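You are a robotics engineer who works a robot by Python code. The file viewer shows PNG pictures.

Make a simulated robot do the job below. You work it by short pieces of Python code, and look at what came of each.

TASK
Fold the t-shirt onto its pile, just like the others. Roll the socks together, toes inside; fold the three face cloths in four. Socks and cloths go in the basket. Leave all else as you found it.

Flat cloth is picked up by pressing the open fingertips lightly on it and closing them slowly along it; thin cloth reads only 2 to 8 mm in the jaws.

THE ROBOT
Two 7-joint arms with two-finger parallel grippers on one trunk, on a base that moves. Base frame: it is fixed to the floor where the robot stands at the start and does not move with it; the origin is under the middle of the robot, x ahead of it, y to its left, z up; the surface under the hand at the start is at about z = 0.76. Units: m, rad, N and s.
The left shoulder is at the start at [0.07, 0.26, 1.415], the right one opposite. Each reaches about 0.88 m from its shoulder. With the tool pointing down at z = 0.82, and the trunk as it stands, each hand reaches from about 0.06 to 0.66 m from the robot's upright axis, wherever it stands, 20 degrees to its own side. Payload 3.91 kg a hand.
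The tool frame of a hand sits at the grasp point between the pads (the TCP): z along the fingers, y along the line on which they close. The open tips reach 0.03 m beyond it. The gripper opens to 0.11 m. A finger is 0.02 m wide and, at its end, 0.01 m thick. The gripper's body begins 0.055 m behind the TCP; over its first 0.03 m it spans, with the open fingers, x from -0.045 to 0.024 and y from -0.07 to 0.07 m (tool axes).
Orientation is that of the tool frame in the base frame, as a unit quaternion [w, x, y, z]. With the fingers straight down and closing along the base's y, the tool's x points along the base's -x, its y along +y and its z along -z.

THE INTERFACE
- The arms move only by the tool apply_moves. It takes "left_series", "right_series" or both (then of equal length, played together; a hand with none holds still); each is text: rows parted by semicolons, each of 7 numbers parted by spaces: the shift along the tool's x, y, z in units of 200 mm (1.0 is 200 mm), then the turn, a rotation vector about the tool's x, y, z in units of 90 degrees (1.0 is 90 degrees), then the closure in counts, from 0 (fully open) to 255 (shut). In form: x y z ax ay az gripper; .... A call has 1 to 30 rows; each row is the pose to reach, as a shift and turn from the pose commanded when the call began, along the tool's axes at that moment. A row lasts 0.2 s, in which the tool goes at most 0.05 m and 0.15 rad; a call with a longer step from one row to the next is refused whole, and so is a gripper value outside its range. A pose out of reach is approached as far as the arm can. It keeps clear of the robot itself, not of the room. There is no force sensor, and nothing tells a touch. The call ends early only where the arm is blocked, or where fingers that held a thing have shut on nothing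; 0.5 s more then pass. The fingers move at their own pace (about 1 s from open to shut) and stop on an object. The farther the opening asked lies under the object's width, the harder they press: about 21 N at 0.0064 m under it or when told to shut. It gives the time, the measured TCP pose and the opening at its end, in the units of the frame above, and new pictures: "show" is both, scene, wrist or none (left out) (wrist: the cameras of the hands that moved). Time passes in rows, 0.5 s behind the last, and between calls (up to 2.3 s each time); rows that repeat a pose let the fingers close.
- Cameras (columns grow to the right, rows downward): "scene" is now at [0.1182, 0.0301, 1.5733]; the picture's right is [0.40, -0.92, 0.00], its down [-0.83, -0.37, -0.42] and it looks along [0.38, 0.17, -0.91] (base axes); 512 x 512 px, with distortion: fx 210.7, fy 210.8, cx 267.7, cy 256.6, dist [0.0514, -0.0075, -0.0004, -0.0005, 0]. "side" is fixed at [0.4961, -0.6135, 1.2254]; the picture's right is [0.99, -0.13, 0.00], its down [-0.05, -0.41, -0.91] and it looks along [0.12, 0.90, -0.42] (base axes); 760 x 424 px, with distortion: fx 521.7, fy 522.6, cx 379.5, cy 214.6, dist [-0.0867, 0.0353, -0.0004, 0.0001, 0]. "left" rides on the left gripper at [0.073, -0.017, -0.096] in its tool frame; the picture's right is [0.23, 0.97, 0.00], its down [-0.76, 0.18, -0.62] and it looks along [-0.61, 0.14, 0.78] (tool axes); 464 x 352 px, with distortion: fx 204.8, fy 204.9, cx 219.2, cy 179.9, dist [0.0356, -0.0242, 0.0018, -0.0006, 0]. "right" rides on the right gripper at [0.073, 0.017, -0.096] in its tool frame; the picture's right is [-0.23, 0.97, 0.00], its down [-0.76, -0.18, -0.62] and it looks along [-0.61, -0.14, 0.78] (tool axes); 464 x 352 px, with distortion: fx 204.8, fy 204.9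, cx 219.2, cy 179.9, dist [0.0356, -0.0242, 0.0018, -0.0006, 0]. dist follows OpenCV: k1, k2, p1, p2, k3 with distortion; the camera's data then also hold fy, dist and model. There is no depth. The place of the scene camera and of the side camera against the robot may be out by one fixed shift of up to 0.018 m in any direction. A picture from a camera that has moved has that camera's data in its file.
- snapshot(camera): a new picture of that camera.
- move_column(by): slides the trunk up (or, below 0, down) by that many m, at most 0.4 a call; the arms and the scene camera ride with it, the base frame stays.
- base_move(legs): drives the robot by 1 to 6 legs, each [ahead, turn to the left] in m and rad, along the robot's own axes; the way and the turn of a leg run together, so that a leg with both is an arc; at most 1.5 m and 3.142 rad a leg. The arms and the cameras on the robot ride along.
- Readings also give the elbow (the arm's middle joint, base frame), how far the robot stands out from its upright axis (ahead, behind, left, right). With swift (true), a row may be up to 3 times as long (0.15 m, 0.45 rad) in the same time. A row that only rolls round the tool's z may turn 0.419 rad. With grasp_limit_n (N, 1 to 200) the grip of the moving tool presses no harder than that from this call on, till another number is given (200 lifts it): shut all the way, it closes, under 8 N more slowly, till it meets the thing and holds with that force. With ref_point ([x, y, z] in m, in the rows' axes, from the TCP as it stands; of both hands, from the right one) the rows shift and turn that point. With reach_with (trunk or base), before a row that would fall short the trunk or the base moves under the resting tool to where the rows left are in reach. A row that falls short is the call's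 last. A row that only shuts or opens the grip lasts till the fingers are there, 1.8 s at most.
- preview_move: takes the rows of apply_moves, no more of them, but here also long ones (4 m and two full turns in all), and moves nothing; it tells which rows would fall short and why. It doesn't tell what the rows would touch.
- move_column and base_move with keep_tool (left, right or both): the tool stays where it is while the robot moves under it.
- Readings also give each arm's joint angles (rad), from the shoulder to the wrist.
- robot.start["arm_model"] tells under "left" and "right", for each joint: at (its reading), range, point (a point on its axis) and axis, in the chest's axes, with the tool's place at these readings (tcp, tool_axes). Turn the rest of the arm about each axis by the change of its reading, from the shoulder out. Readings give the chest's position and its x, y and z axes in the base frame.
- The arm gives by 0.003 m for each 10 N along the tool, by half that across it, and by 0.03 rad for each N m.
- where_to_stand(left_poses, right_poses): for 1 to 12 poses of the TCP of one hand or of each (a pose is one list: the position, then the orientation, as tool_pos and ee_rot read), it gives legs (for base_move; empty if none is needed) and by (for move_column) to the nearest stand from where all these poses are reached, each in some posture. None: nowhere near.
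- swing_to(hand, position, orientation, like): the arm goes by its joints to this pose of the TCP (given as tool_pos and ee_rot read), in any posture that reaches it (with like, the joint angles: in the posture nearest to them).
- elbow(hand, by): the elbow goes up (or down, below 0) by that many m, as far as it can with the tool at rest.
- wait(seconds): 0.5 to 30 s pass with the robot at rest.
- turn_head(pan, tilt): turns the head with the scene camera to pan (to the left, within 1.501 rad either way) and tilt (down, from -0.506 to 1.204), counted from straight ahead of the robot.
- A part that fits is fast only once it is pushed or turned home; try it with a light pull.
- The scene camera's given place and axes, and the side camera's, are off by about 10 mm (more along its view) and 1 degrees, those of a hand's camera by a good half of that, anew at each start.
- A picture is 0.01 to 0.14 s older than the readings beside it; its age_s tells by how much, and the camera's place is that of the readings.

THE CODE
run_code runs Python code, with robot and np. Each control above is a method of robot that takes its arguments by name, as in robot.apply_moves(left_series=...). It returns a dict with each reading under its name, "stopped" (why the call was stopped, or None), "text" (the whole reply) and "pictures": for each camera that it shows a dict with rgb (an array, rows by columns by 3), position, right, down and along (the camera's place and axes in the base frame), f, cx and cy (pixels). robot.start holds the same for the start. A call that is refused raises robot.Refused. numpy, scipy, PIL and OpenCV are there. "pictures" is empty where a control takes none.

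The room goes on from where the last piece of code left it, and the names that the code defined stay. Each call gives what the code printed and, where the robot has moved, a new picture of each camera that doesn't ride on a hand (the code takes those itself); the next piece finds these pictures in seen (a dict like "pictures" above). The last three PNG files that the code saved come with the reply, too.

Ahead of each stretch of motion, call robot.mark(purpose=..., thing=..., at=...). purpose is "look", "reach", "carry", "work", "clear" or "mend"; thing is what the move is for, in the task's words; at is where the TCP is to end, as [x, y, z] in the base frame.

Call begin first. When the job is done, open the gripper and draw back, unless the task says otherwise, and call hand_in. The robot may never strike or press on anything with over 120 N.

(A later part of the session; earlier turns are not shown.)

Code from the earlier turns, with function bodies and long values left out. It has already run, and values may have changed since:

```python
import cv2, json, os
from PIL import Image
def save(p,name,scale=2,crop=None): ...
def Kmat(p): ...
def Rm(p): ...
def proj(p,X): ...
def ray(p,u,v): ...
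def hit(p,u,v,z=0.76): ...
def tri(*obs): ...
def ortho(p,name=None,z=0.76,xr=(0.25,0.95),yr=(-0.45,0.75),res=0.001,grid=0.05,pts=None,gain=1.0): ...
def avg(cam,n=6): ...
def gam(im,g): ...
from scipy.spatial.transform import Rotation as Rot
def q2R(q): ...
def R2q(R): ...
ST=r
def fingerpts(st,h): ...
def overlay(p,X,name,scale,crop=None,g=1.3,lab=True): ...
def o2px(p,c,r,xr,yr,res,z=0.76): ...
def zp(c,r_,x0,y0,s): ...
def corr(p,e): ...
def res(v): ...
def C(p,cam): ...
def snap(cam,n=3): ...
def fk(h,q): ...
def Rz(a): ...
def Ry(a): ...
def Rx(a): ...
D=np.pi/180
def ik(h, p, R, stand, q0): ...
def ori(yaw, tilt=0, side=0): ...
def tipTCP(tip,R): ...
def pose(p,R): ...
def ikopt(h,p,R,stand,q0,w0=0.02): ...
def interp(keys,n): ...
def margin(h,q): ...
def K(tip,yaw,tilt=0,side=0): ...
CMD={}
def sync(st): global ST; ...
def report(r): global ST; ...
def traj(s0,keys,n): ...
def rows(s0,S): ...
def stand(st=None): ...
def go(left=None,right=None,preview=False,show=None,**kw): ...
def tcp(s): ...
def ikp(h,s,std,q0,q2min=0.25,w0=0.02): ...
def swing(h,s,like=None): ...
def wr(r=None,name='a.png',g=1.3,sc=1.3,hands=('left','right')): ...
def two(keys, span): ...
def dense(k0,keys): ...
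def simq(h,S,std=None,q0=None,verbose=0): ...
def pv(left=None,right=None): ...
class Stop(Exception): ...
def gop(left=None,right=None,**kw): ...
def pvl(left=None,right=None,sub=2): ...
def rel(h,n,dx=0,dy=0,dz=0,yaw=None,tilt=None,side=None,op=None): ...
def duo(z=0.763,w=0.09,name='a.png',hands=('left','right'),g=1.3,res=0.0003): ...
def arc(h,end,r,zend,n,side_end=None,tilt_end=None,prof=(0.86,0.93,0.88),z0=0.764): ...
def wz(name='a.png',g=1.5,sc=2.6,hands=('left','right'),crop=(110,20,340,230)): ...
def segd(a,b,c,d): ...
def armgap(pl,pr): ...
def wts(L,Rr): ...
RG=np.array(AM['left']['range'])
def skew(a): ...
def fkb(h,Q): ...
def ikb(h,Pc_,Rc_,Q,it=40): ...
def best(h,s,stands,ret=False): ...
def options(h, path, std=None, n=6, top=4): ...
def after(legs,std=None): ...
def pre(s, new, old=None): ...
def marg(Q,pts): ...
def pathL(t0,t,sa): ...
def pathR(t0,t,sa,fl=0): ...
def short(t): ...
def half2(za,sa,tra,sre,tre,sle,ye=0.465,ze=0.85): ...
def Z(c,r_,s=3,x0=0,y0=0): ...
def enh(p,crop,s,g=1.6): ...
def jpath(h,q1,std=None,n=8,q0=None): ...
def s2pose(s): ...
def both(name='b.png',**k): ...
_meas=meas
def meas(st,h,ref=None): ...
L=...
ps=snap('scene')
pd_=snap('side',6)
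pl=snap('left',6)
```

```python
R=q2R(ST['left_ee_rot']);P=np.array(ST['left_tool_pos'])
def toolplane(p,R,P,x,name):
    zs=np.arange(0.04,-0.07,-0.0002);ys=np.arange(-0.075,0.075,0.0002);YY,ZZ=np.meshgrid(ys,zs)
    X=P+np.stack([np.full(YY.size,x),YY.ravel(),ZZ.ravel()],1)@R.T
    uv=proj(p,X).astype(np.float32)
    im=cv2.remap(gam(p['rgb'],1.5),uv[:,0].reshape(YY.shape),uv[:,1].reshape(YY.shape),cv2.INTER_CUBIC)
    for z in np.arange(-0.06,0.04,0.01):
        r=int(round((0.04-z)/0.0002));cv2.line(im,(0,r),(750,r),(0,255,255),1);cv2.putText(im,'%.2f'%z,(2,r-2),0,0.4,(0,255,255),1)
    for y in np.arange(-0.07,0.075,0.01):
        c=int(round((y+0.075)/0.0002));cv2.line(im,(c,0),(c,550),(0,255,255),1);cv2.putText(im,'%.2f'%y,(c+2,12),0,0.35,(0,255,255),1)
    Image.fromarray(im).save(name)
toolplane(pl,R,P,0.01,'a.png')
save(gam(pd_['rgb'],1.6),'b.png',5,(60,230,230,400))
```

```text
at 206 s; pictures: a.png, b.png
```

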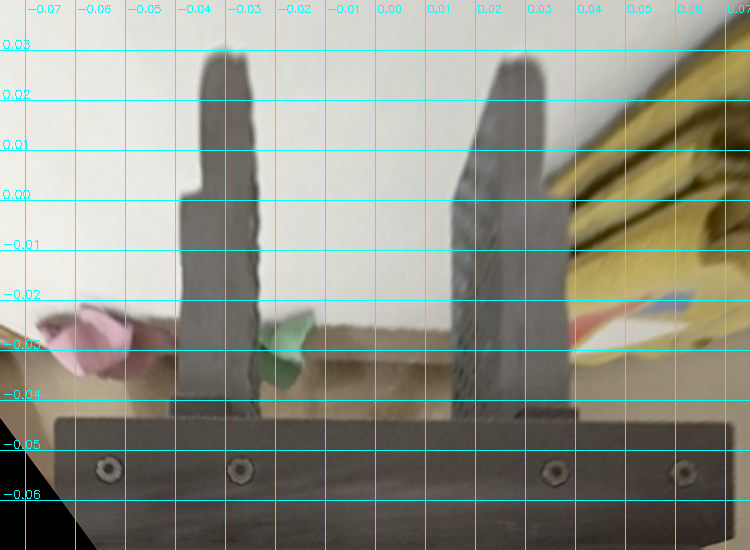

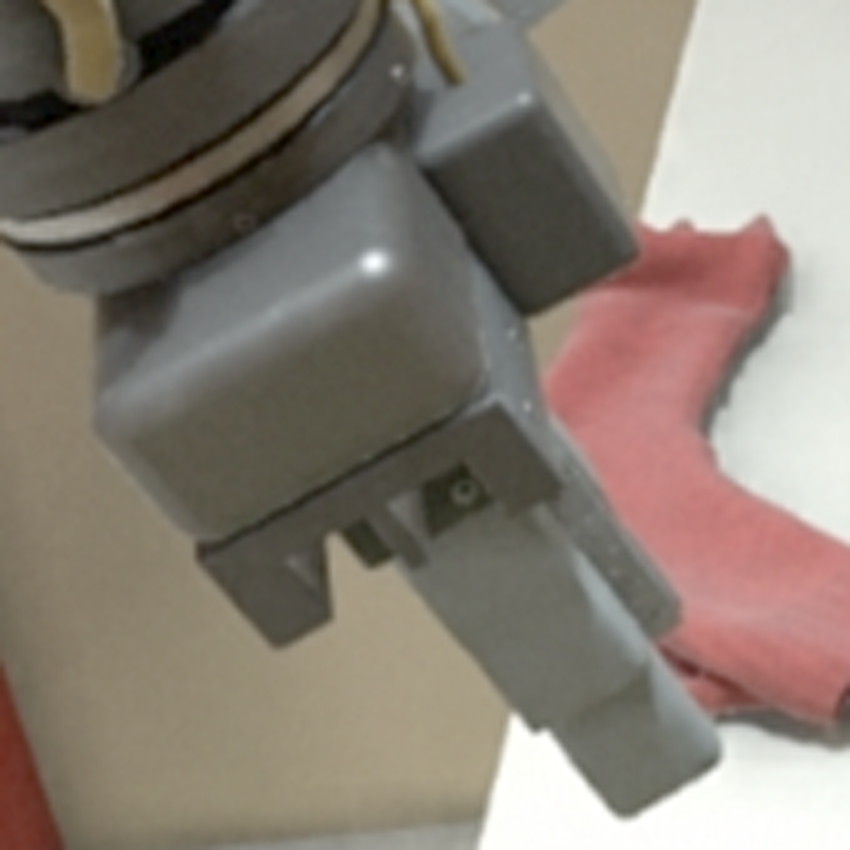

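```python
def family(h,s,std,N=400,seed=0):
    # all postures (q1..q6) for the tool's line; q7 free
    rng=np.random.default_rng(seed)
    p,R=s2pose(np.array(s,float));Rb=Rz(std[2]);o=np.array([std[0],std[1],std[3]])
    Q=RG[:,0]+rng.random((N,7))*(RG[:,1]-RG[:,0])
    old=RG[6].copy();RG[6]=[-9,9]
    try:
        Q,e,pts=ikb(h,np.tile(Rb.T@(p-o),(N,1)),np.tile(Rb.T@R,(N,1,1)),Q,40)
        m=marg(Q,pts)
    finally: RG[6]=old
    ok=e<0.001
    Q[:,6]=np.mod(Q[:,6],2*np.pi)
    return Q[ok],m[ok],pts[ok]@Rb.T+o
sB=[0.335,0.105,0.772,3.5,87,0,0.05,180]
for std in [stand(),(-0.177,-0.13,0.35,1.43),(-0.177,-0.13,0.35,1.2),(-0.177,-0.13,0.0,1.35),(-0.177,-0.13,0.7,1.35),(-0.177,-0.3,0.35,1.35),(-0.1,-0.3,0.35,1.35),(-0.1,-0.3,0.7,1.35),(-0.177,-0.3,0.0,1.35),(-0.1,-0.4,0.7,1.3)]:
    Q,m,pts=family('left',sB,std)
    k=m>0.05
    if not k.any(): print(np.round(std,2),'none');continue
    Qk=Q[k];o=np.argsort(Qk[:,6]);print(np.round(std,2),len(Qk),'q7 range',np.round(Qk[o[0],6],2),np.round(Qk[o[-1],6],2),np.round(Qk[o[0]],2),np.round(Qk[o[-1]],2),np.round(pts[k][o[-1],3],2))
```

```text
[-0.18 -0.13  0.35  1.35] 73 q7 range 3.12 4.34 [ 0.08 -0.12 -0.36  0.86  0.1   0.54  3.12] [ 0.36 -0.11 -1.62  0.31  1.1   0.07  4.34] [-0.06  0.12  1.  ]
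[-0.18 -0.13  0.35  1.43] none
[-0.18 -0.13  0.35  1.2 ] 98 q7 range 3.0 3.86 [-0.11 -0.11 -0.33  1.6   0.04 -0.02  3.  ] [ 0.72  0.25 -2.08  1.42  1.41 -0.6   3.86] [-0.    0.28  0.91]
[-0.18 -0.13  0.    1.35] 89 q7 range 3.02 4.29 [-0.14 -0.11  0.08  1.16 -0.04  0.51  3.02] [ 0.31  0.25 -1.79  0.74  1.41 -0.38  4.29] [0.   0.19 0.99]
[-0.18 -0.13  0.7   1.35] none
[-0.18 -0.3   0.35  1.35] 108 q7 range 1.18 4.4 [ 0.6  -0.17  2.37  0.4  -0.91 -1.04  1.18] [ 0.42  0.11 -1.34  0.3   0.95  0.39  4.4 ] [-0.05  0.04  1.01]
[-0.1  -0.3   0.35  1.35] 148 q7 range 2.23 4.8 [ 0.2  -0.13  1.04  0.7  -1.19  0.01  2.23] [ 0.53  0.28 -2.46  0.53  1.35 -0.55  4.8 ] [0.   0.11 1.02]
[-0.1  -0.3   0.7   1.35] 82 q7 range 2.59 4.16 [ 0.41 -0.07 -0.03  0.32 -0.72  0.6   2.59] [ 0.44 -0.04 -1.34  0.31  0.73  0.61  4.16] [-0.06  0.02  1.01]
[-0.18 -0.3   0.    1.35] 173 q7 range 1.75 4.86 [ 0.46 -0.01  2.47  0.53 -1.41 -0.93  1.75] [ 0.43  0.45 -2.34  0.54  1.41 -0.73  4.86] [0.02 0.1  1.02]
[-0.1 -0.4  0.7  1.3] 128 q7 range 0.0 6.25 [ 0.95 -0.2   2.47  0.71  0.43 -1.35  0.  ] [ 0.95 -0.19  2.48  0.7   0.47 -1.34  6.25] [ 0.04 -0.01  1.06]
at 206 s; pictures: none, as the robot has not moved
```

```python
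pr=snap('right',6);ps=snap('scene',6)
save(gam(pr['rgb'],1.3),'a.png',2.5)
k9=dict(z=0.765,xr=(0.24,0.46),yr=(-0.14,0.18),res=0.0005,grid=0.02,gain=1.3)
Image.fromarray(np.vstack([np.hstack([ortho(pr,**k9),ortho(pl,**k9)]),np.hstack([ortho(ps,**k9),ortho(pd_,**k9)])])).save('b.png')
```

```text
at 206 s; pictures: a.png, b.png
```

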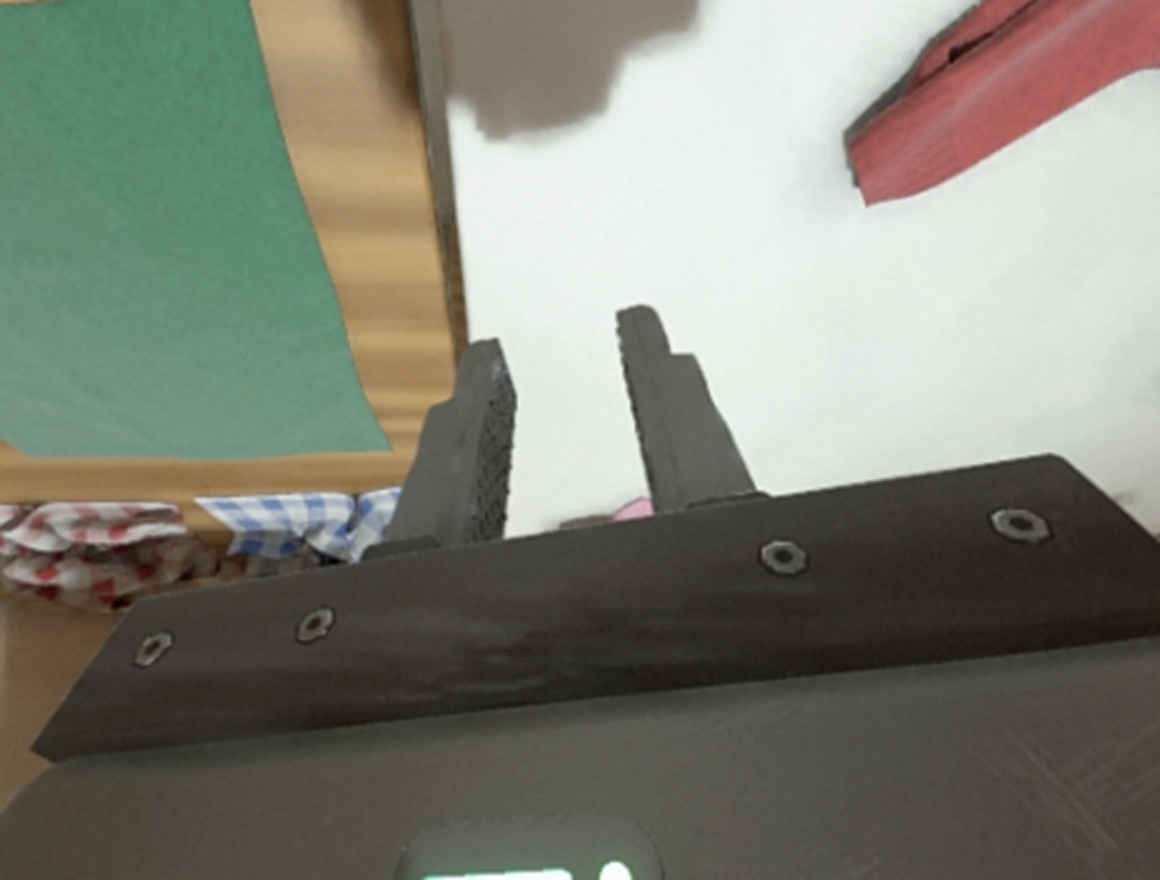

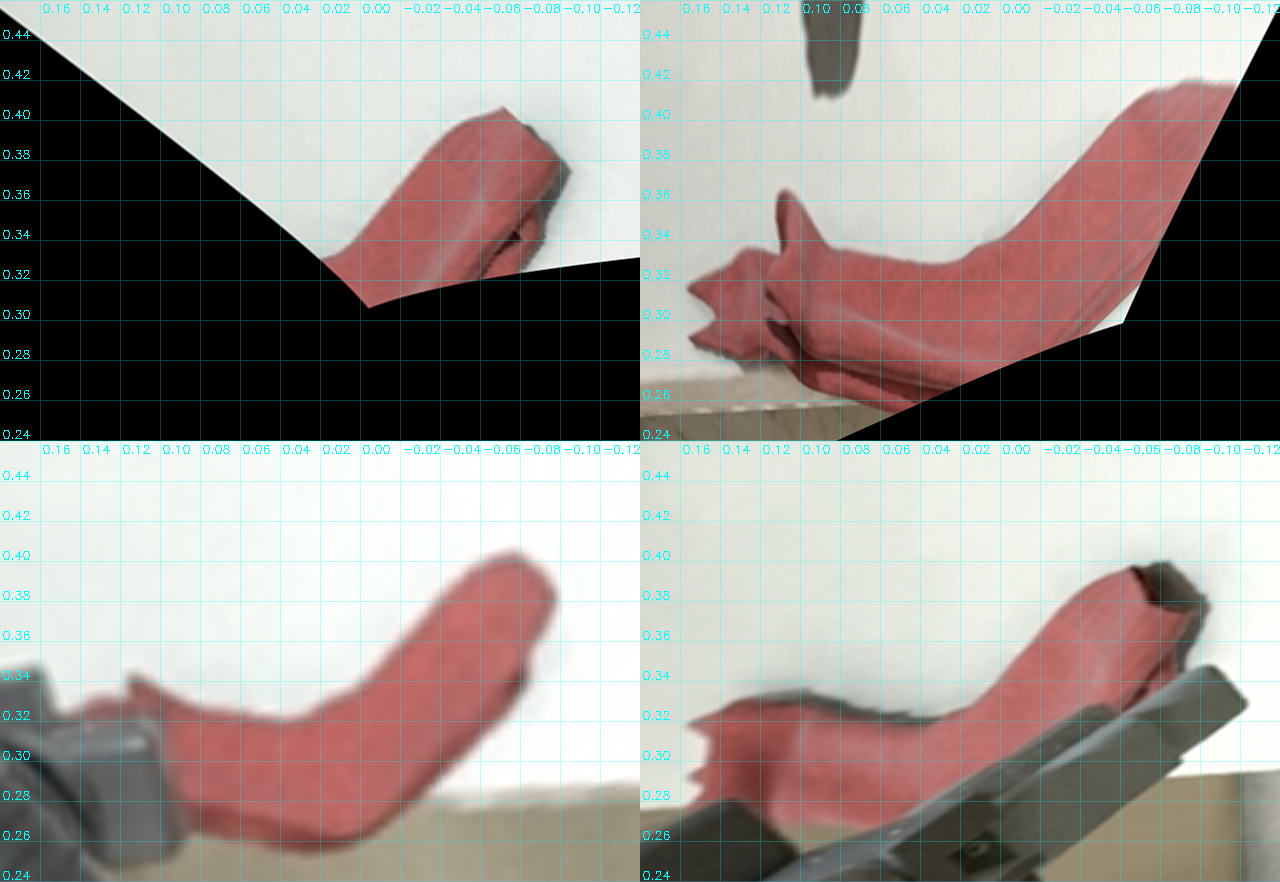

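```python
pr=snap('right',10)
save(gam(pr['rgb'],1.7),'a.png',9,(325,0,440,95))
pd_=snap('side',10)
save(gam(pd_['rgb'],1.7),'b.png',14,(185,330,260,385))
print(pr['position'],pd_['position'])
```

```text
[ 0.2768 -0.2645  0.9954] [ 0.5015 -0.6135  1.2237]
at 206 s; pictures: a.png, b.png
```

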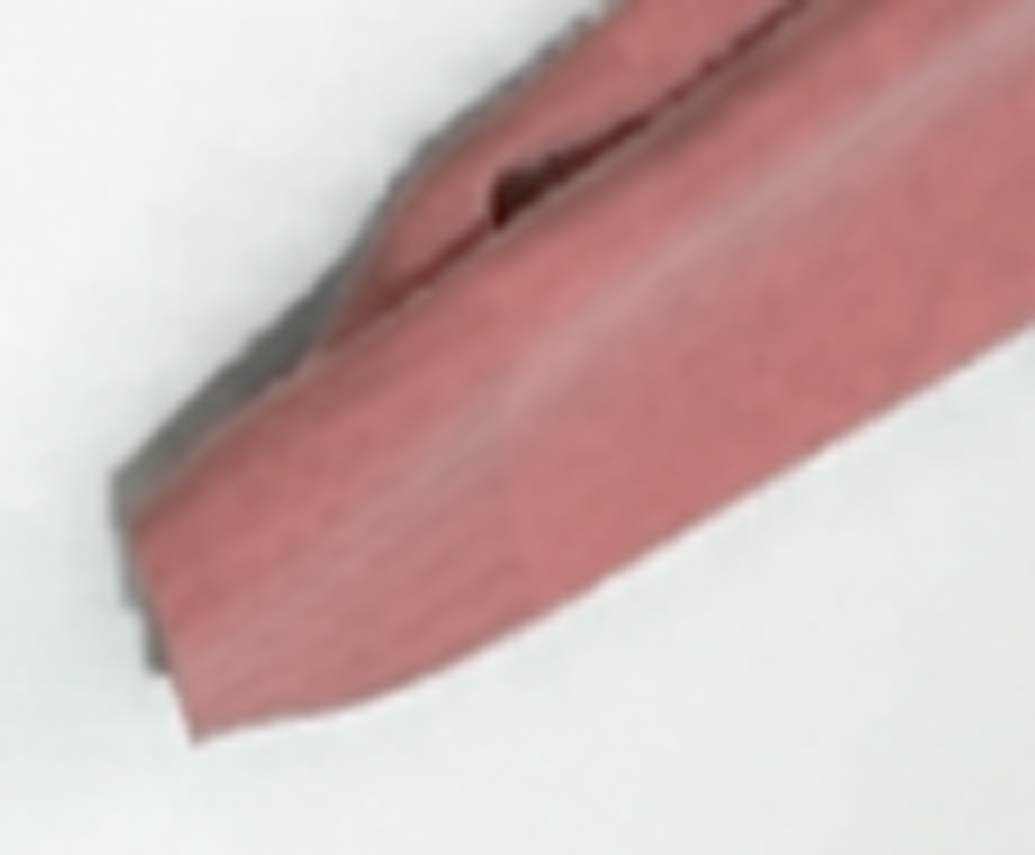

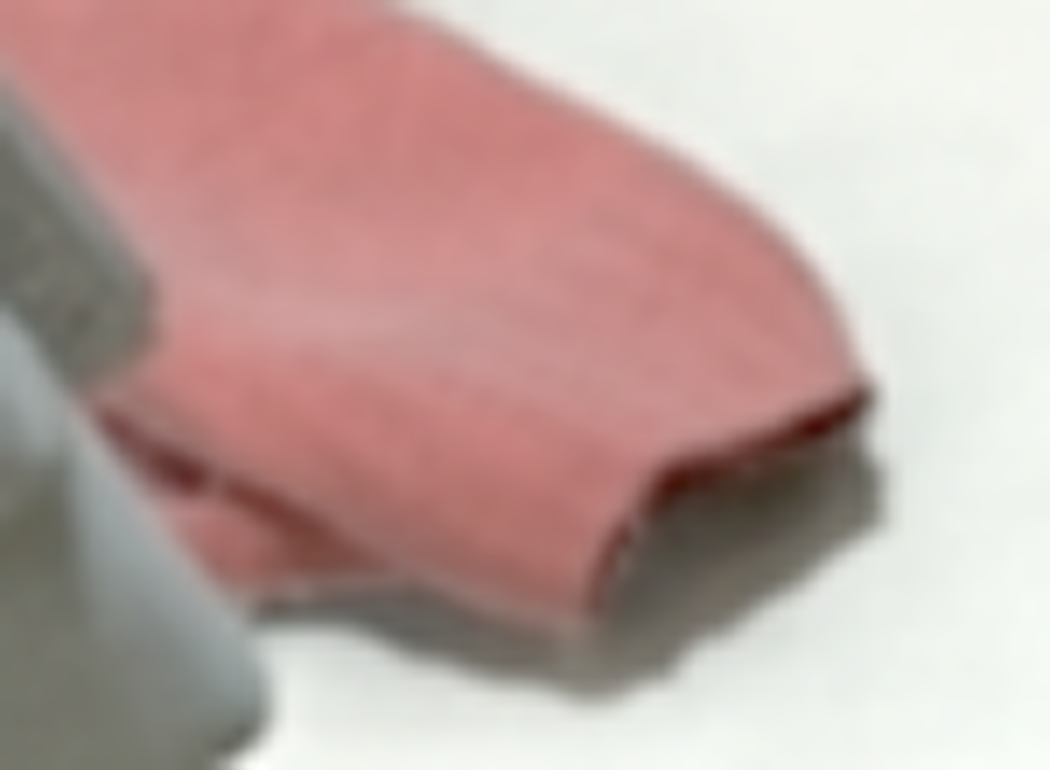

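```python
for z in (1.35,1.28):
    std=(*stand()[:3],z);print('chest',z)
    for s in ([0.38,0.02,0.95,5,120,0,0.05,180],[0.38,0.02,0.95,5,90,0,0.05,180],[0.40,0.1,0.97,20,120,0,0.05,180],[0.40,0.1,0.97,-15,120,0,0.05,180],[0.335,0.05,0.79,3,88,0,0.05,180]):
        Q,m,pts=family('left',s,std);k=m>0.05
        if not k.any(): print('none');continue
        Qk=Q[k];o=np.argsort(Qk[:,6]);print(s[:5],np.round(Qk[o[0]],2),np.round(Qk[o[-1]],2))
    options('right',[[0.344,-0.053,0.76,45,25,0,0.04],[0.35,-0.02,0.95,25,28,0,0],[0.35,0.02,1.16,5,35,0,0],[0.36,-0.14,1.02,5,25,10,0],[0.36,-0.1,0.80,5,20,25,0]],std)
```

```text
chest 1.35
none
[0.38, 0.02, 0.95, 5, 90] [ 0.1  -0.11 -0.81  1.42  0.55 -0.    3.14] [ 0.73  0.01 -2.06  1.22  1.41 -0.7   3.84]
none
[0.4, 0.1, 0.97, -15, 120] [ 0.51 -0.12  0.17  0.35 -1.21  0.82  2.25] [ 0.52 -0.11 -1.22  0.35  1.21  0.82  4.41]
[0.335, 0.05, 0.79, 3, 88] [ 0.1  -0.13 -0.7   0.87  0.47  0.47  3.35] [ 0.51 -0.13 -2.5   0.41  1.17 -0.76  4.68]
right -0.31 [ 0.14  0.06 -0.36  1.51 -0.33 -1.16  0.27] -> [ 0.17 -0.4   0.54  1.7   0.11 -1.37 -0.51] elb [ 0.06 -0.33  0.98]
right -0.31 [ 0.1  -0.04 -0.26  1.51 -0.17 -1.18 -0.01] -> [ 0.19 -0.4   0.54  1.7   0.25 -1.38 -0.64] elb [ 0.03 -0.31  0.98]
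right -0.32 [ 0.21  0.16 -0.49  1.49 -0.48 -1.11  0.57] -> [ 0.15 -0.4   0.53  1.69 -0.04 -1.37 -0.36] elb [ 0.09 -0.36  0.99]
right -0.32 [ 0.33  0.28 -0.71  1.48 -0.6  -1.04  0.9 ] -> [ 0.14 -0.4   0.52  1.68 -0.2  -1.36 -0.19] elb [ 0.14 -0.38  1.01]
chest 1.28
[0.38, 0.02, 0.95, 5, 120] [ 0.26 -0.14 -0.99  1.07  0.87  0.59  3.46] [ 0.48 -0.13 -1.56  0.81  1.41  0.18  3.88]
[0.38, 0.02, 0.95, 5, 90] [ 1.39 -0.22 -2.41  1.63 -0.78 -1.79  0.  ] [ 1.4  -0.22 -2.41  1.63 -0.77 -1.79  6.27]
[0.4, 0.1, 0.97, 20, 120] [ 0.39 -0.16 -1.05  0.95  1.19  0.42  3.57] [ 0.49 -0.14 -1.32  0.81  1.4   0.2   3.74]
[0.4, 0.1, 0.97, -15, 120] [ 0.22 -0.11 -0.12  1.23 -0.54  0.58  2.99] [ 0.76  0.16 -1.94  0.94  1.41  0.06  4.31]
[0.335, 0.05, 0.79, 3, 88] [-0.03 -0.09 -0.6   1.29  0.31  0.23  3.13] [ 0.61  0.05 -2.17  1.01  1.38 -0.6   4.09]
right -0.37 [ 0.09 -0.09 -0.2   1.73 -0.23 -1.41 -0.01] -> [ 0.14 -0.4   0.24  1.86  0.44 -1.56 -0.54] elb [ 0.03 -0.29  0.91]
right -0.38 [ 0.08 -0.13 -0.22  1.73  0.05 -1.41 -0.29] -> [ 0.14 -0.4   0.22  1.86  0.54 -1.56 -0.61] elb [ 0.02 -0.28  0.91]
right -0.38 [ 0.08 -0.18 -0.24  1.72  0.37 -1.4  -0.6 ] -> [ 0.15 -0.4   0.19  1.85  0.65 -1.56 -0.69] elb [ 0.01 -0.26  0.91]
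right -0.38 [ 0.15 -0.01 -0.2   1.7  -0.69 -1.38  0.47] -> [ 0.13 -0.4   0.29  1.87  0.28 -1.56 -0.43] elb [ 0.06 -0.31  0.91]
at 206 s; pictures: none, as the robot has not moved
```

```python
st0=stand()
stands=[(*st0[:3],z) for z in (1.35,1.3,1.25,1.2,1.15)]
for y in (0.03,0.09):
  for yaw in (-10,5):
    print('y',y,'yaw',yaw)
    print('  A pinch',np.round(best('right',[0.344,-0.053,0.76,45,25,0,0.04],stands),2))
    print('  A top  ',np.round(best('right',[0.35,y,1.15,yaw,35,0,0.04],stands),2))
    print('  A low  ',np.round(best('right',[0.37,y-0.12,0.81,yaw,20,25,0.04],stands),2))
    for t in (90,120):
        out=[]
        for std in stands:
            Q,m,pts=family('left',[0.39,y,0.94,yaw,t,0,0.05,180],std,200);k=(m>0.05)&(Q[:,6]>1.5)&(Q[:,6]<5.5)
            out.append('%.2f-%.2f(m%.2f)'%(Q[k,6].min(),Q[k,6].max(),m[k].max()) if k.any() else 'none')
        print('  B',t,out)
```

```text
y 0.03 yaw -10
  A pinch [0.83 0.59 0.31 0.29 0.18]
  A top   [0.1  0.13 0.16 0.18 0.18]
  A low   [0.84 0.56 0.21 0.23 0.17]
  B 90 ['3.09-4.29(m0.59)', '3.12-4.16(m0.60)', '3.09-3.98(m0.62)', '3.11-3.89(m0.64)', '3.14-3.83(m0.57)']
  B 120 ['none', '3.10-4.30(m0.23)', '3.11-4.08(m0.41)', '3.13-3.91(m0.52)', '3.13-3.80(m0.57)']
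y 0.03 yaw 5
  A pinch [0.83 0.59 0.31 0.29 0.18]
  A top   [-0.3  -0.34 -0.38 -0.38 -0.35]
  A low   [0.84 0.58 0.44 0.3  0.1 ]
  B 90 ['3.15-3.94(m0.36)', '3.06-3.71(m0.41)', '3.01-3.51(m0.42)', '2.93-3.32(m0.39)', '2.84-3.12(m0.34)']
  B 120 ['none', 'none', '3.30-3.84(m0.17)', '3.16-3.65(m0.29)', '3.07-3.48(m0.34)']
y 0.09 yaw -10
  A pinch [0.83 0.59 0.31 0.29 0.18]
  A top   [-0.21 -0.21 -0.21 -0.2  -0.21]
  A low   [0.81 0.57 0.2  0.21 0.24]
  B 90 ['3.14-4.35(m0.66)', '3.09-4.23(m0.68)', '3.20-4.14(m0.70)', '3.19-4.07(m0.65)', '3.24-4.03(m0.55)']
  B 120 ['2.34-4.04(m0.18)', '2.93-4.36(m0.39)', '3.04-4.15(m0.56)', '3.09-3.99(m0.64)', '3.15-3.91(m0.68)']
y 0.09 yaw 5
  A pinch [0.83 0.59 0.31 0.29 0.18]
  A top   [-0.26 -0.3  -0.33 -0.34 -0.31]
  A low   [0.76 0.54 0.38 0.27 0.1 ]
  B 90 ['3.08-4.02(m0.53)', '3.06-3.83(m0.54)', '3.01-3.65(m0.56)', '2.95-3.48(m0.57)', '2.95-3.30(m0.54)']
  B 120 ['none', '3.28-4.14(m0.17)', '3.11-3.88(m0.34)', '3.06-3.71(m0.45)', '3.05-3.58(m0.50)']
at 206 s; pictures: none, as the robot has not moved
```

```python
stands=[(*st0[:3],z) for z in (1.3,1.25,1.2)]
for (x,y,z) in ((0.35,0.0,1.12),(0.32,0.03,1.12),(0.35,0.04,1.12)):
  for yaw in (5,20,35):
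    print((x,y,z),'yaw',yaw,[ (t,np.round(best('right',[x,y,z,yaw,t,0,0.04],stands),2).tolist()) for t in (35,50)])
Q,m,pts=best('right',[0.35,0.0,1.12,20,35,0,0.04],[stands[1]],True)
print(np.round(Q[:6],2),np.round(m[:6],2),np.round(pts[:6,3],2))
```

```text
(0.35, 0.0, 1.12) yaw 5 [(35, [-0.33, -0.35, -0.39]), (50, [-0.29, -0.33, -0.37])]
(0.35, 0.0, 1.12) yaw 20 [(35, [-0.3, -0.34, -0.33]), (50, [-0.23, -0.27, -0.32])]
(0.35, 0.0, 1.12) yaw 35 [(35, [-0.25, -0.24, -0.23]), (50, [0.06, -0.23, -0.28])]
(0.32, 0.03, 1.12) yaw 5 [(35, [-0.35, -0.39, -0.42]), (50, [-0.31, -0.35, -0.39])]
(0.32, 0.03, 1.12) yaw 20 [(35, [-0.31, -0.36, -0.35]), (50, [-0.25, -0.29, -0.33])]
(0.32, 0.03, 1.12) yaw 35 [(35, [-0.28, -0.28, -0.26]), (50, [0.03, -0.23, -0.28])]
(0.35, 0.04, 1.12) yaw 5 [(35, [-0.31, -0.35, -0.39]), (50, [-0.27, -0.31, -0.34])]
(0.35, 0.04, 1.12) yaw 20 [(35, [-0.28, -0.32, -0.31]), (50, [-0.21, -0.25, -0.29])]
(0.35, 0.04, 1.12) yaw 35 [(35, [-0.24, -0.23, -0.22]), (50, [0.1, -0.21, -0.25])]
[[ 2.03  0.14 -1.69  2.05 -1.47 -0.21  3.  ]
 [ 2.03  0.14 -1.69  2.05 -1.47 -0.21  3.  ]
 [ 0.85 -0.16 -0.55  2.13 -0.01 -2.01  0.58]
 [ 0.88 -0.13 -0.59  2.13  0.06 -2.01  0.57]
 [ 0.84 -0.19 -0.52  2.13 -0.06 -2.01  0.59]
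 [ 0.88 -0.13 -0.6   2.13  0.06 -2.01  0.57]] [-0.34 -0.34 -0.35 -0.35 -0.35 -0.35] [[ 0.31 -0.25  1.42]
 [ 0.31 -0.25  1.42]
 [ 0.23 -0.18  1.03]
 [ 0.24 -0.18  1.03]
 [ 0.22 -0.17  1.02]
 [ 0.24 -0.19  1.03]]
at 206 s; pictures: none, as the robot has not moved
```

```python
stands=[(*st0[:3],z) for z in (1.35,1.3,1.25,1.2)]
for (x,y,z) in ((0.35,0.05,1.12),(0.36,0.09,1.14)):
  for yaw in (-5,10):
    for t in (20,35):
        print((x,y,z),'yaw',yaw,'tilt',t,[ (sd,np.round(best('right',[x,y,z,yaw,t,sd,0.04],stands),2).tolist()) for sd in (45,65)])
Q,m,pts=best('right',[0.35,0.05,1.12,0,30,55,0.04],[stands[2]],True)
print(np.round(Q[:6],2),np.round(m[:6],2),np.round(pts[:6,3],2))
```

```text
(0.35, 0.05, 1.12) yaw -5 tilt 20 [(45, [0.07, 0.1, 0.14, 0.2]), (65, [0.46, 0.35, 0.18, 0.02])]
(0.35, 0.05, 1.12) yaw -5 tilt 35 [(45, [0.14, 0.21, 0.16, 0.21]), (65, [0.42, 0.35, 0.32, 0.2])]
(0.35, 0.05, 1.12) yaw 10 tilt 20 [(45, [0.27, 0.13, 0.03, 0.0]), (65, [0.61, 0.53, 0.39, 0.28])]
(0.35, 0.05, 1.12) yaw 10 tilt 35 [(45, [0.44, 0.28, 0.13, 0.03]), (65, [0.56, 0.5, 0.46, 0.45])]
(0.36, 0.09, 1.14) yaw -5 tilt 20 [(45, [0.09, 0.15, 0.17, 0.31]), (65, [0.5, 0.35, 0.2, 0.06])]
(0.36, 0.09, 1.14) yaw -5 tilt 35 [(45, [0.06, 0.2, 0.12, 0.16]), (65, [0.5, 0.46, 0.38, 0.22])]
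(0.36, 0.09, 1.14) yaw 10 tilt 20 [(45, [0.27, 0.15, 0.06, 0.01]), (65, [0.63, 0.51, 0.4, 0.28])]
(0.36, 0.09, 1.14) yaw 10 tilt 35 [(45, [0.42, 0.29, 0.17, 0.08]), (65, [0.64, 0.59, 0.56, 0.49])]
[[ 1.22  0.49 -0.91  2.15 -1.2  -0.58  2.9 ]
 [ 1.31  0.54 -1.05  2.16 -1.08 -0.56  2.91]
 [ 1.1   0.39 -0.68  2.14 -1.42 -0.61  2.88]
 [ 1.1   0.38 -0.68  2.14 -1.42 -0.61  2.88]
 [ 1.1   0.38 -0.68  2.14 -1.42 -0.61  2.88]
 [ 1.08  0.36 -0.64  2.14 -1.47 -0.61  2.87]] [0.1  0.09 0.05 0.05 0.05 0.  ] [[ 0.34 -0.38  1.15]
 [ 0.35 -0.4   1.18]
 [ 0.33 -0.35  1.11]
 [ 0.33 -0.35  1.11]
 [ 0.33 -0.35  1.11]
 [ 0.33 -0.35  1.1 ]]
at 206 s; pictures: none, as the robot has not moved
```

```python
CMD['left']=np.r_[CMD['left'][:7],0.0]
robot.mark(purpose='reach',thing='socks',at=tcp([0.344,-0.053,0.76,45,15,0,0.042]))
r=robot.move_column(by=-0.07,keep_tool='left');sync(r);report(r)
L=[(16,0.26,0.16,0.91,3,70,0,0.06,85)]
Rr=[(8,0.35,-0.10,0.835,38,16,0,0.042),(14,0.340,-0.057,0.80,45,15,0,0.042)]
print(pv(L,Rr))
simq('left',traj(CMD['left'],L,16),verbose=4);simq('right',traj(CMD['right'],Rr,16),verbose=4);
```

```text
t 207.5 stopped: None base [-0.1809, -0.1293, 0.35] chest z 1.2806
  left tip [ 0.2705  0.11    0.85    8.5837 35.0081  0.      0.0505 -0.1953] err mm [0. 0. 0.] q [ 0.26  0.19 -0.68  1.99 -0.35 -1.52  0.88] elb [-0.108, 0.23, 0.924]
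  right tip [ 0.3797 -0.24    0.8303 19.9182 19.8461 -0.2121  0.0302] err mm [0. 0. 0.] q [ 0.13 -0.18  0.38  2.03 -0.45 -1.77  0.04] elb [0.03, -0.27, 0.913]
every row is in reach
l 4 [ 0.42  0.4  -0.95  2.05 -0.39 -1.42  0.93] 0.0 elb [-0.09  0.31  0.96] wr [0.12 0.1  1.03]
l 8 [ 1.47  0.29 -2.52  2.12  0.27 -1.38  1.28] 0.0 elb [0.11 0.35 1.22] wr [0.09 0.12 1.01]
l 12 [ 1.51  0.07 -2.55  2.13 -0.89 -1.63  2.09] 0.0 elb [0.15 0.28 1.23] wr [0.06 0.14 1.  ]
l 16 [ 1.47  0.1  -2.55  2.12 -0.98 -1.77  1.91] 0.0 elb [0.14 0.29 1.22] wr [0.05 0.15 0.99]
r 4 [ 0.15 -0.2   0.22  1.98 -0.5  -1.82  0.1 ] 0.0 elb [ 0.03 -0.26  0.92] wr [ 0.31 -0.2   1.04]
r 8 [ 0.19 -0.23  0.07  1.89 -0.55 -1.84  0.14] 0.0 elb [ 0.04 -0.24  0.92] wr [ 0.3  -0.14  1.05]
r 12 [ 0.2  -0.21 -0.02  1.78 -0.58 -1.77  0.18] 0.0 elb [ 0.05 -0.24  0.92] wr [ 0.3  -0.1   1.02]
r 16 [ 0.2  -0.2  -0.05  1.74 -0.58 -1.73  0.19] 0.0 elb [ 0.05 -0.24  0.92] wr [ 0.3  -0.1   1.01]
at 207 s; pictures: scene, side
```

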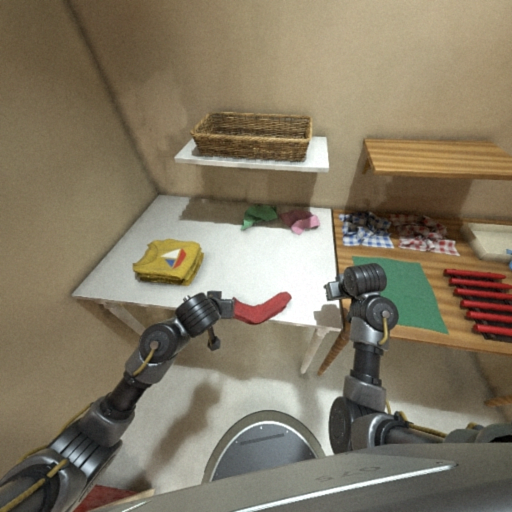

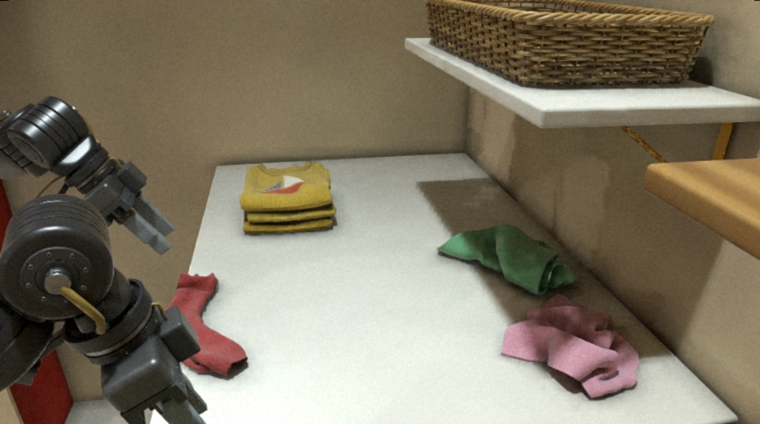

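```python
sPre=[0.265,0.09,0.90,0,105,0,0.05,180]
q,e,pts=ikp('left',sPre,stand(),[0.2,0.1,-0.9,1.5,0.5,0.3,-2.8],q2min=0.1)
print(np.round(q,2),e)
jpath('left',q)
Q,m,pts=family('left',sPre,stand(),300);k=(m>0.05)&(Q[:,6]>1.5)&(Q[:,6]<5.5);o=np.argsort(Q[k,6]);print(np.round(Q[k][o][::8],2))
```

```text
[ 0.25  0.34 -1.46  1.58  1.14  0.13 -2.74] 4.324897274098438e-06
  elb [-0.11  0.23  0.92] wr [0.15 0.09 1.03] tip [0.271 0.108 0.85 ]
  elb [-0.11  0.23  0.92] wr [0.15 0.08 1.01] tip [0.289 0.074 0.841]
  elb [-0.11  0.24  0.92] wr [0.14 0.08 0.99] tip [0.305 0.051 0.837]
  elb [-0.12  0.24  0.92] wr [0.14 0.07 0.96] tip [0.317 0.04  0.837]
  elb [-0.12  0.24  0.92] wr [0.13 0.07 0.94] tip [0.324 0.04  0.841]
  elb [-0.13  0.25  0.92] wr [0.11 0.07 0.91] tip [0.324 0.048 0.849]
  elb [-0.13  0.25  0.93] wr [0.1  0.07 0.89] tip [0.315 0.061 0.862]
  elb [-0.14  0.26  0.93] wr [0.08 0.08 0.86] tip [0.295 0.077 0.879]
  elb [-0.14  0.26  0.93] wr [0.05 0.09 0.84] tip [0.265 0.09  0.9  ]
[[-0.25 -0.06 -0.3   1.68 -0.11  0.37  2.99]
 [-0.19  0.08 -0.54  1.68  0.2   0.36  3.13]
 [-0.12  0.17 -0.73  1.67  0.41  0.34  3.23]
 [-0.06  0.23 -0.87  1.66  0.58  0.31  3.3 ]
 [ 0.01  0.27 -1.01  1.64  0.73  0.28  3.37]
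 [ 0.17  0.33 -1.31  1.6   1.01  0.19  3.49]
 [ 0.25  0.34 -1.45  1.58  1.14  0.13  3.54]
 [ 0.34  0.34 -1.61  1.56  1.27  0.06  3.59]]
at 207 s; pictures: none, as the robot has not moved
```

```python
robot.mark(purpose='reach',thing='socks',at=[0.236,0.09,0.892])
q=[0.08,0.30,-1.15,1.62,0.86,0.24,-2.85]
r=swing('left',sPre,like=q);CMD['left']=np.array(sPre,float);sync(r);report(r)
robot.mark(purpose='reach',thing='socks',at=tcp([0.344,-0.053,0.76,45,15,0,0.042]))
Rr=[(5,0.352,-0.11,0.825,36,16,0,0.042),(9,0.340,-0.057,0.805,45,15,0,0.042)]
gop(None,Rr)
pr=snap('right',4);pl=snap('left',3)
ortho(pr,'a.png',z=0.77,xr=(0.26,0.44),yr=(-0.14,0.04),res=0.00025,grid=0.02,gain=1.4,pts=[(0.344,-0.053)])
save(gam(pr['rgb'],1.3),'b.png',2.2);save(gam(pl['rgb'],1.3),'c.png',2)
```

```text
Traceback (most recent call last):
  File "code104", line 3, in <module>
    r=swing('left',sPre,like=q);CMD['left']=np.array(sPre,float);sync(r);report(r)
  File "code16", line 15, in swing
    r=robot.swing_to(**a);CMD[h]=np.array([*s[:6],OP[h]],float);report(r)
Refused: it found no way there; nothing moved
at 207 s; pictures: scene, side
```

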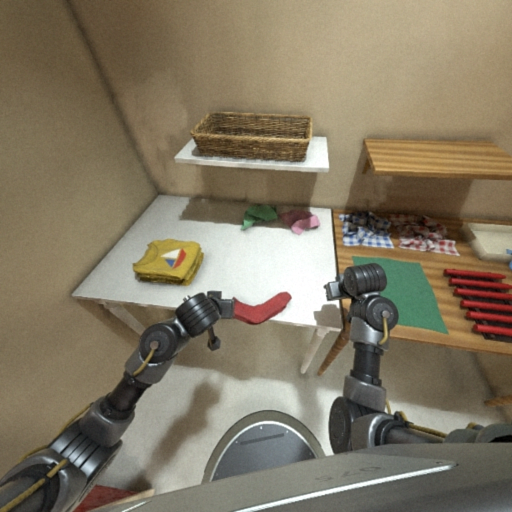

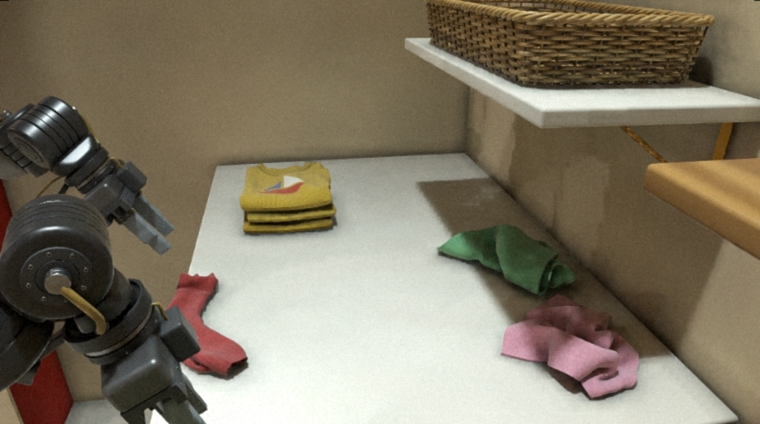

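```python
for L in ([(6,0.275,0.10,0.86,3,65,0,0.05,0),(14,0.27,0.09,0.88,0,88,0,0.05,40),(34,0.265,0.09,0.90,0,105,0,0.05,180)],
          [(6,0.275,0.10,0.86,3,65,0,0.05,0),(14,0.28,0.09,0.88,0,88,0,0.05,40),(34,0.30,0.09,0.90,0,95,0,0.05,180)]):
    print(pvl(L,None,2))
    simq('left',traj(CMD['left'],L,34),verbose=4)
```

```text
left hand would fall short: row 17 (row 17: the arm would meet the robot's body; short by 0.0 m and 4.66 rad; another posture of the arm reaches the last pose)
l 4 [ 1.25  0.22 -2.55  1.98  1.06 -1.37  1.29] 0.0 elb [0.1  0.32 1.14] wr [0.09 0.09 0.98]
l 8 [ 0.72  0.37 -2.04  1.86  1.44 -0.8   0.33] 0.0 elb [-0.02  0.32  1.  ] wr [0.07 0.09 0.93]
l 12 [ 0.62  0.37 -1.99  1.76  1.44 -0.52 -0.06] 0.0 elb [-0.05  0.31  0.98] wr [0.05 0.09 0.9 ]
l 16 [ 0.57  0.36 -1.95  1.7   1.45 -0.36 -0.49] 0.0 elb [-0.06  0.3   0.97] wr [0.05 0.09 0.88]
l 20 [ 0.52  0.35 -1.91  1.64  1.44 -0.25 -1.02] 0.0 elb [-0.07  0.29  0.96] wr [0.05 0.09 0.87]
l 24 [ 0.49  0.34 -1.88  1.58  1.45 -0.16 -1.61] 0.0 elb [-0.08  0.29  0.95] wr [0.05 0.09 0.86]
l 28 [ 0.47  0.33 -1.84  1.54  1.45 -0.09 -2.15] 0.0 elb [-0.08  0.28  0.95] wr [0.05 0.09 0.85]
l 32 [ 0.45  0.32 -1.83  1.52  1.45 -0.05 -2.53] 0.0 elb [-0.09  0.28  0.95] wr [0.05 0.09 0.84]
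l 34 [ 0.45  0.32 -1.82  1.51  1.45 -0.04 -2.63] 0.0 elb [-0.09  0.28  0.95] wr [0.05 0.09 0.84]
left hand would fall short: row 17 (row 17: the arm would meet the robot's body; short by 0.001 m and 4.625 rad; another posture of the arm reaches the last pose)
l 4 [ 1.25  0.22 -2.55  1.98  1.1  -1.37  1.25] 0.0 elb [0.1  0.32 1.14] wr [0.09 0.09 0.98]
l 8 [ 0.73  0.36 -2.05  1.85  1.44 -0.8   0.34] 0.0 elb [-0.02  0.32  1.  ] wr [0.07 0.09 0.93]
l 12 [ 0.64  0.36 -2.01  1.73  1.44 -0.52 -0.03] 0.0 elb [-0.04  0.31  0.98] wr [0.06 0.09 0.9 ]
l 16 [ 0.61  0.35 -1.98  1.68  1.44 -0.43 -0.46] 0.0 elb [-0.05  0.3   0.97] wr [0.06 0.09 0.89]
l 20 [ 0.61  0.34 -1.97  1.66  1.45 -0.39 -1.01] 0.0 elb [-0.05  0.3   0.97] wr [0.07 0.09 0.88]
l 24 [ 0.61  0.33 -1.97  1.64  1.45 -0.37 -1.61] 0.0 elb [-0.04  0.3   0.97] wr [0.07 0.09 0.88]
l 28 [ 0.62  0.32 -1.96  1.62  1.45 -0.36 -2.16] 0.0 elb [-0.04  0.3   0.97] wr [0.08 0.09 0.88]
l 32 [ 0.62  0.32 -1.96  1.61  1.45 -0.36 -2.54] 0.0 elb [-0.04  0.3   0.97] wr [0.08 0.09 0.88]
l 34 [ 0.62  0.32 -1.96  1.61  1.45 -0.36 -2.64] 0.0 elb [-0.04  0.3   0.98] wr [0.08 0.09 0.88]
at 207 s; pictures: scene, side
```

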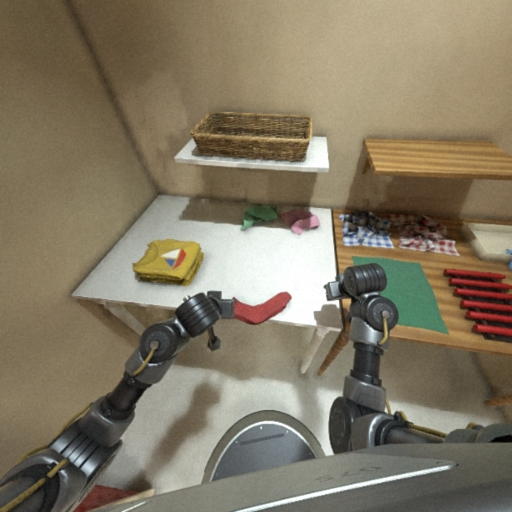

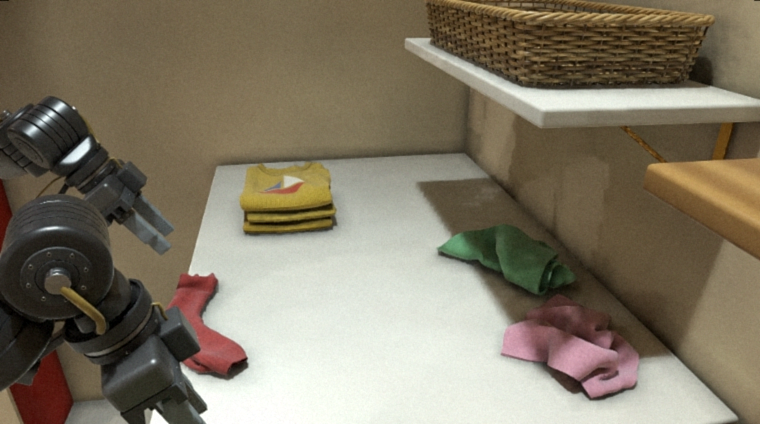

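```python
def rows(s0,S):
    p0,Ra=s2pose(s0);out=[];pp,Rp=p0,Ra;mx=[0,0];wp=np.zeros(3)
    for s in S:
        p,R=s2pose(s)
        mx=[max(mx[0],np.linalg.norm(p-pp)),max(mx[1],Rot.from_matrix(Rp.T@R).magnitude())];pp,Rp=p,R
        d=Ra.T@(p-p0)/0.2;w=Rot.from_matrix(Ra.T@R).as_rotvec();n=np.linalg.norm(w)
        if n>1e-6: w=min([w*(1+2*np.pi*k/n) for k in(-1,0,1)],key=lambda v:np.linalg.norm(v-wp))
        wp=w;w=w/(np.pi/2)
        out.append(' '.join('%.5f'%x for x in(*d,*w))+' %d'%int(round(np.clip(255*(1-s[6]/0.11),0,255))))
    return '; '.join(out),mx
def q2s(h,q,ref,std=None):
    std=std or stand();pts,R,_=fkb(h,np.array([q]));Rb=Rz(std[2])
    st={h+'_ee_rot':R2q(Rb@R[0]),h+'_tool_pos':Rb@pts[0,7]+[std[0],std[1],std[3]],h+'_opening':ref[6]}
    return meas(st,h,ref)
q0=np.array(ST['left_joint angles']);ref=CMD['left']
for t in np.linspace(0,1,9):
    ref=q2s('left',q0+(np.array(q)-q0)*t,ref);print(np.round(ref,3))
L=[(7,0.305,0.055,0.85,-10,60,0,0.05,30),(15,0.315,0.06,0.865,-8,82,0,0.05,80),(30,0.28,0.09,0.90,0,102,0,0.05,180)]
print(pv(L,None));simq('left',traj(CMD['left'],L,30),verbose=4);
```

```text
[ 0.271  0.108  0.85   8.454 35.031  0.     0.05  -0.226]
[ 0.288  0.077  0.84  -3.685 40.609  0.     0.05  11.139]
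[ 0.302  0.056  0.837 -9.764 48.285  0.     0.05  27.807]
[  0.314   0.045   0.839 -11.545  56.912   0.      0.05   48.329]
[  0.32    0.044   0.844 -10.644  65.954   0.      0.05   71.45 ]
[ 0.32   0.051  0.853 -8.236 75.229  0.     0.05  96.412]
[  0.311   0.062   0.865  -5.199  84.726   0.      0.05  122.815]
[  0.292   0.076   0.88   -2.266  94.494   0.      0.05  150.491]
[  0.264   0.087   0.897  -0.125 104.562   0.      0.05  179.473]
step too long left [0.01  0.154]
l 4 [ 0.73  0.46 -1.5   1.96  0.04 -1.19  0.92] 0.0 elb [-0.03  0.35  1.02] wr [0.13 0.08 1.  ]
l 8 [ 0.9   0.4  -2.02  1.85  0.8  -0.91  0.26] 0.0 elb [0.01 0.35 1.05] wr [0.11 0.09 0.95]
l 12 [ 0.87  0.33 -2.16  1.72  1.16 -0.73 -0.29] 0.0 elb [0.02 0.32 1.03] wr [0.1  0.09 0.91]
l 16 [ 0.84  0.27 -2.24  1.61  1.37 -0.62 -0.79] 0.0 elb [0.02 0.3  1.02] wr [0.1  0.09 0.89]
l 20 [ 0.74  0.28 -2.16  1.55  1.45 -0.47 -1.42] 0.0 elb [-0.01  0.29  0.99] wr [0.09 0.09 0.87]
l 24 [ 0.61  0.3  -1.99  1.53  1.45 -0.28 -2.06] 0.0 elb [-0.04  0.29  0.97] wr [0.08 0.09 0.86]
l 28 [ 0.53  0.31 -1.89  1.53  1.45 -0.17 -2.52] 0.0 elb [-0.06  0.28  0.96] wr [0.07 0.09 0.85]
l 30 [ 0.51  0.32 -1.87  1.53  1.45 -0.15 -2.63] 0.0 elb [-0.07  0.28  0.95] wr [0.06 0.09 0.85]
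at 207 s; pictures: none, as the robot has not moved
```

```python
L=[(3,0.288,0.082,0.845,-3.7,40.6,0,0.05,11),(6,0.302,0.066,0.845,-9.8,48.3,0,0.05,28),(9,0.312,0.060,0.847,-11.5,57,0,0.05,48),(12.5,0.316,0.064,0.852,-10.6,66,0,0.05,71.5),(16.5,0.314,0.073,0.86,-8.2,75,0,0.05,96.4),(20.5,0.305,0.085,0.87,-5.2,84.7,0,0.05,123),(25,0.29,0.095,0.883,-2.3,94.5,0,0.05,150.5),(30,0.27,0.10,0.895,0,102,0,0.05,180)]
Rr=[(14,0.372,-0.185,0.832,27,18,0,0.036),(24,0.35,-0.10,0.822,40,16,0,0.042),(30,0.340,-0.057,0.805,45,15,0,0.042)]
robot.mark(purpose='reach',thing='socks',at=tcp([0.344,-0.053,0.76,45,15,0,0.042]))
gop(L,Rr)
pr=snap('right',4);pl=snap('left',3)
ortho(pr,'a.png',z=0.77,xr=(0.26,0.44),yr=(-0.14,0.04),res=0.00025,grid=0.02,gain=1.4,pts=[(0.344,-0.053)])
save(gam(pr['rgb'],1.3),'b.png',2.2);save(gam(pl['rgb'],1.3),'c.png',2)
```

```text
Traceback (most recent call last):
  File "code107", line 4, in <module>
    gop(L,Rr)
    ~~~^^^^^^
  File "code24", line 13, in gop
    if t!='every row is in reach': raise Stop(t)
                                   ^^^^^^^^^^^^^
Stop: step too long left [0.011 0.153]
at 207 s; pictures: none, as the robot has not moved
```

```python
L=[(3.5,0.288,0.082,0.845,-3.7,40.6,0,0.05,11),(6.7,0.302,0.066,0.845,-9.8,48.3,0,0.05,28),(10,0.312,0.060,0.847,-11.5,57,0,0.05,48),(13.7,0.316,0.064,0.852,-10.6,66,0,0.05,71.5),(17.6,0.314,0.073,0.86,-8.2,75,0,0.05,96.4),(21.7,0.305,0.085,0.87,-5.2,84.7,0,0.05,123),(26.2,0.29,0.095,0.883,-2.3,94.5,0,0.05,150.5),(30,0.278,0.10,0.89,0,99,0,0.05,167)]
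robot.mark(purpose='reach',thing='socks',at=tcp([0.344,-0.053,0.76,45,15,0,0.042]))
gop(L,Rr)
pr=snap('right',4);pl=snap('left',3)
ortho(pr,'a.png',z=0.77,xr=(0.26,0.44),yr=(-0.14,0.04),res=0.00025,grid=0.02,gain=1.4,pts=[(0.344,-0.053)])
save(gam(pr['rgb'],1.3),'b.png',2.2);save(gam(pl['rgb'],1.3),'c.png',2)
```

```text
t 214.0 stopped: None base [-0.1809, -0.1293, 0.35] chest z 1.2808
  left tip [  0.2781   0.1008   0.8898   0.1483  99.206    0.       0.0505 167.0384] err mm [ 0.1  0.8 -0.2] q [ 0.39  0.37 -1.65  1.59  1.24 -0.08 -2.45] elb [-0.11, 0.288, 0.944]
  right tip [ 0.3398 -0.0572  0.805  44.9127 15.1773  0.3192  0.0422] err mm [-0.2 -0.2  0. ] q [ 0.19 -0.15 -0.15  1.77 -0.28 -1.74  0.  ] elb [0.052, -0.256, 0.92]
at 214 s; pictures: scene, side, a.png, b.png, c.png
```

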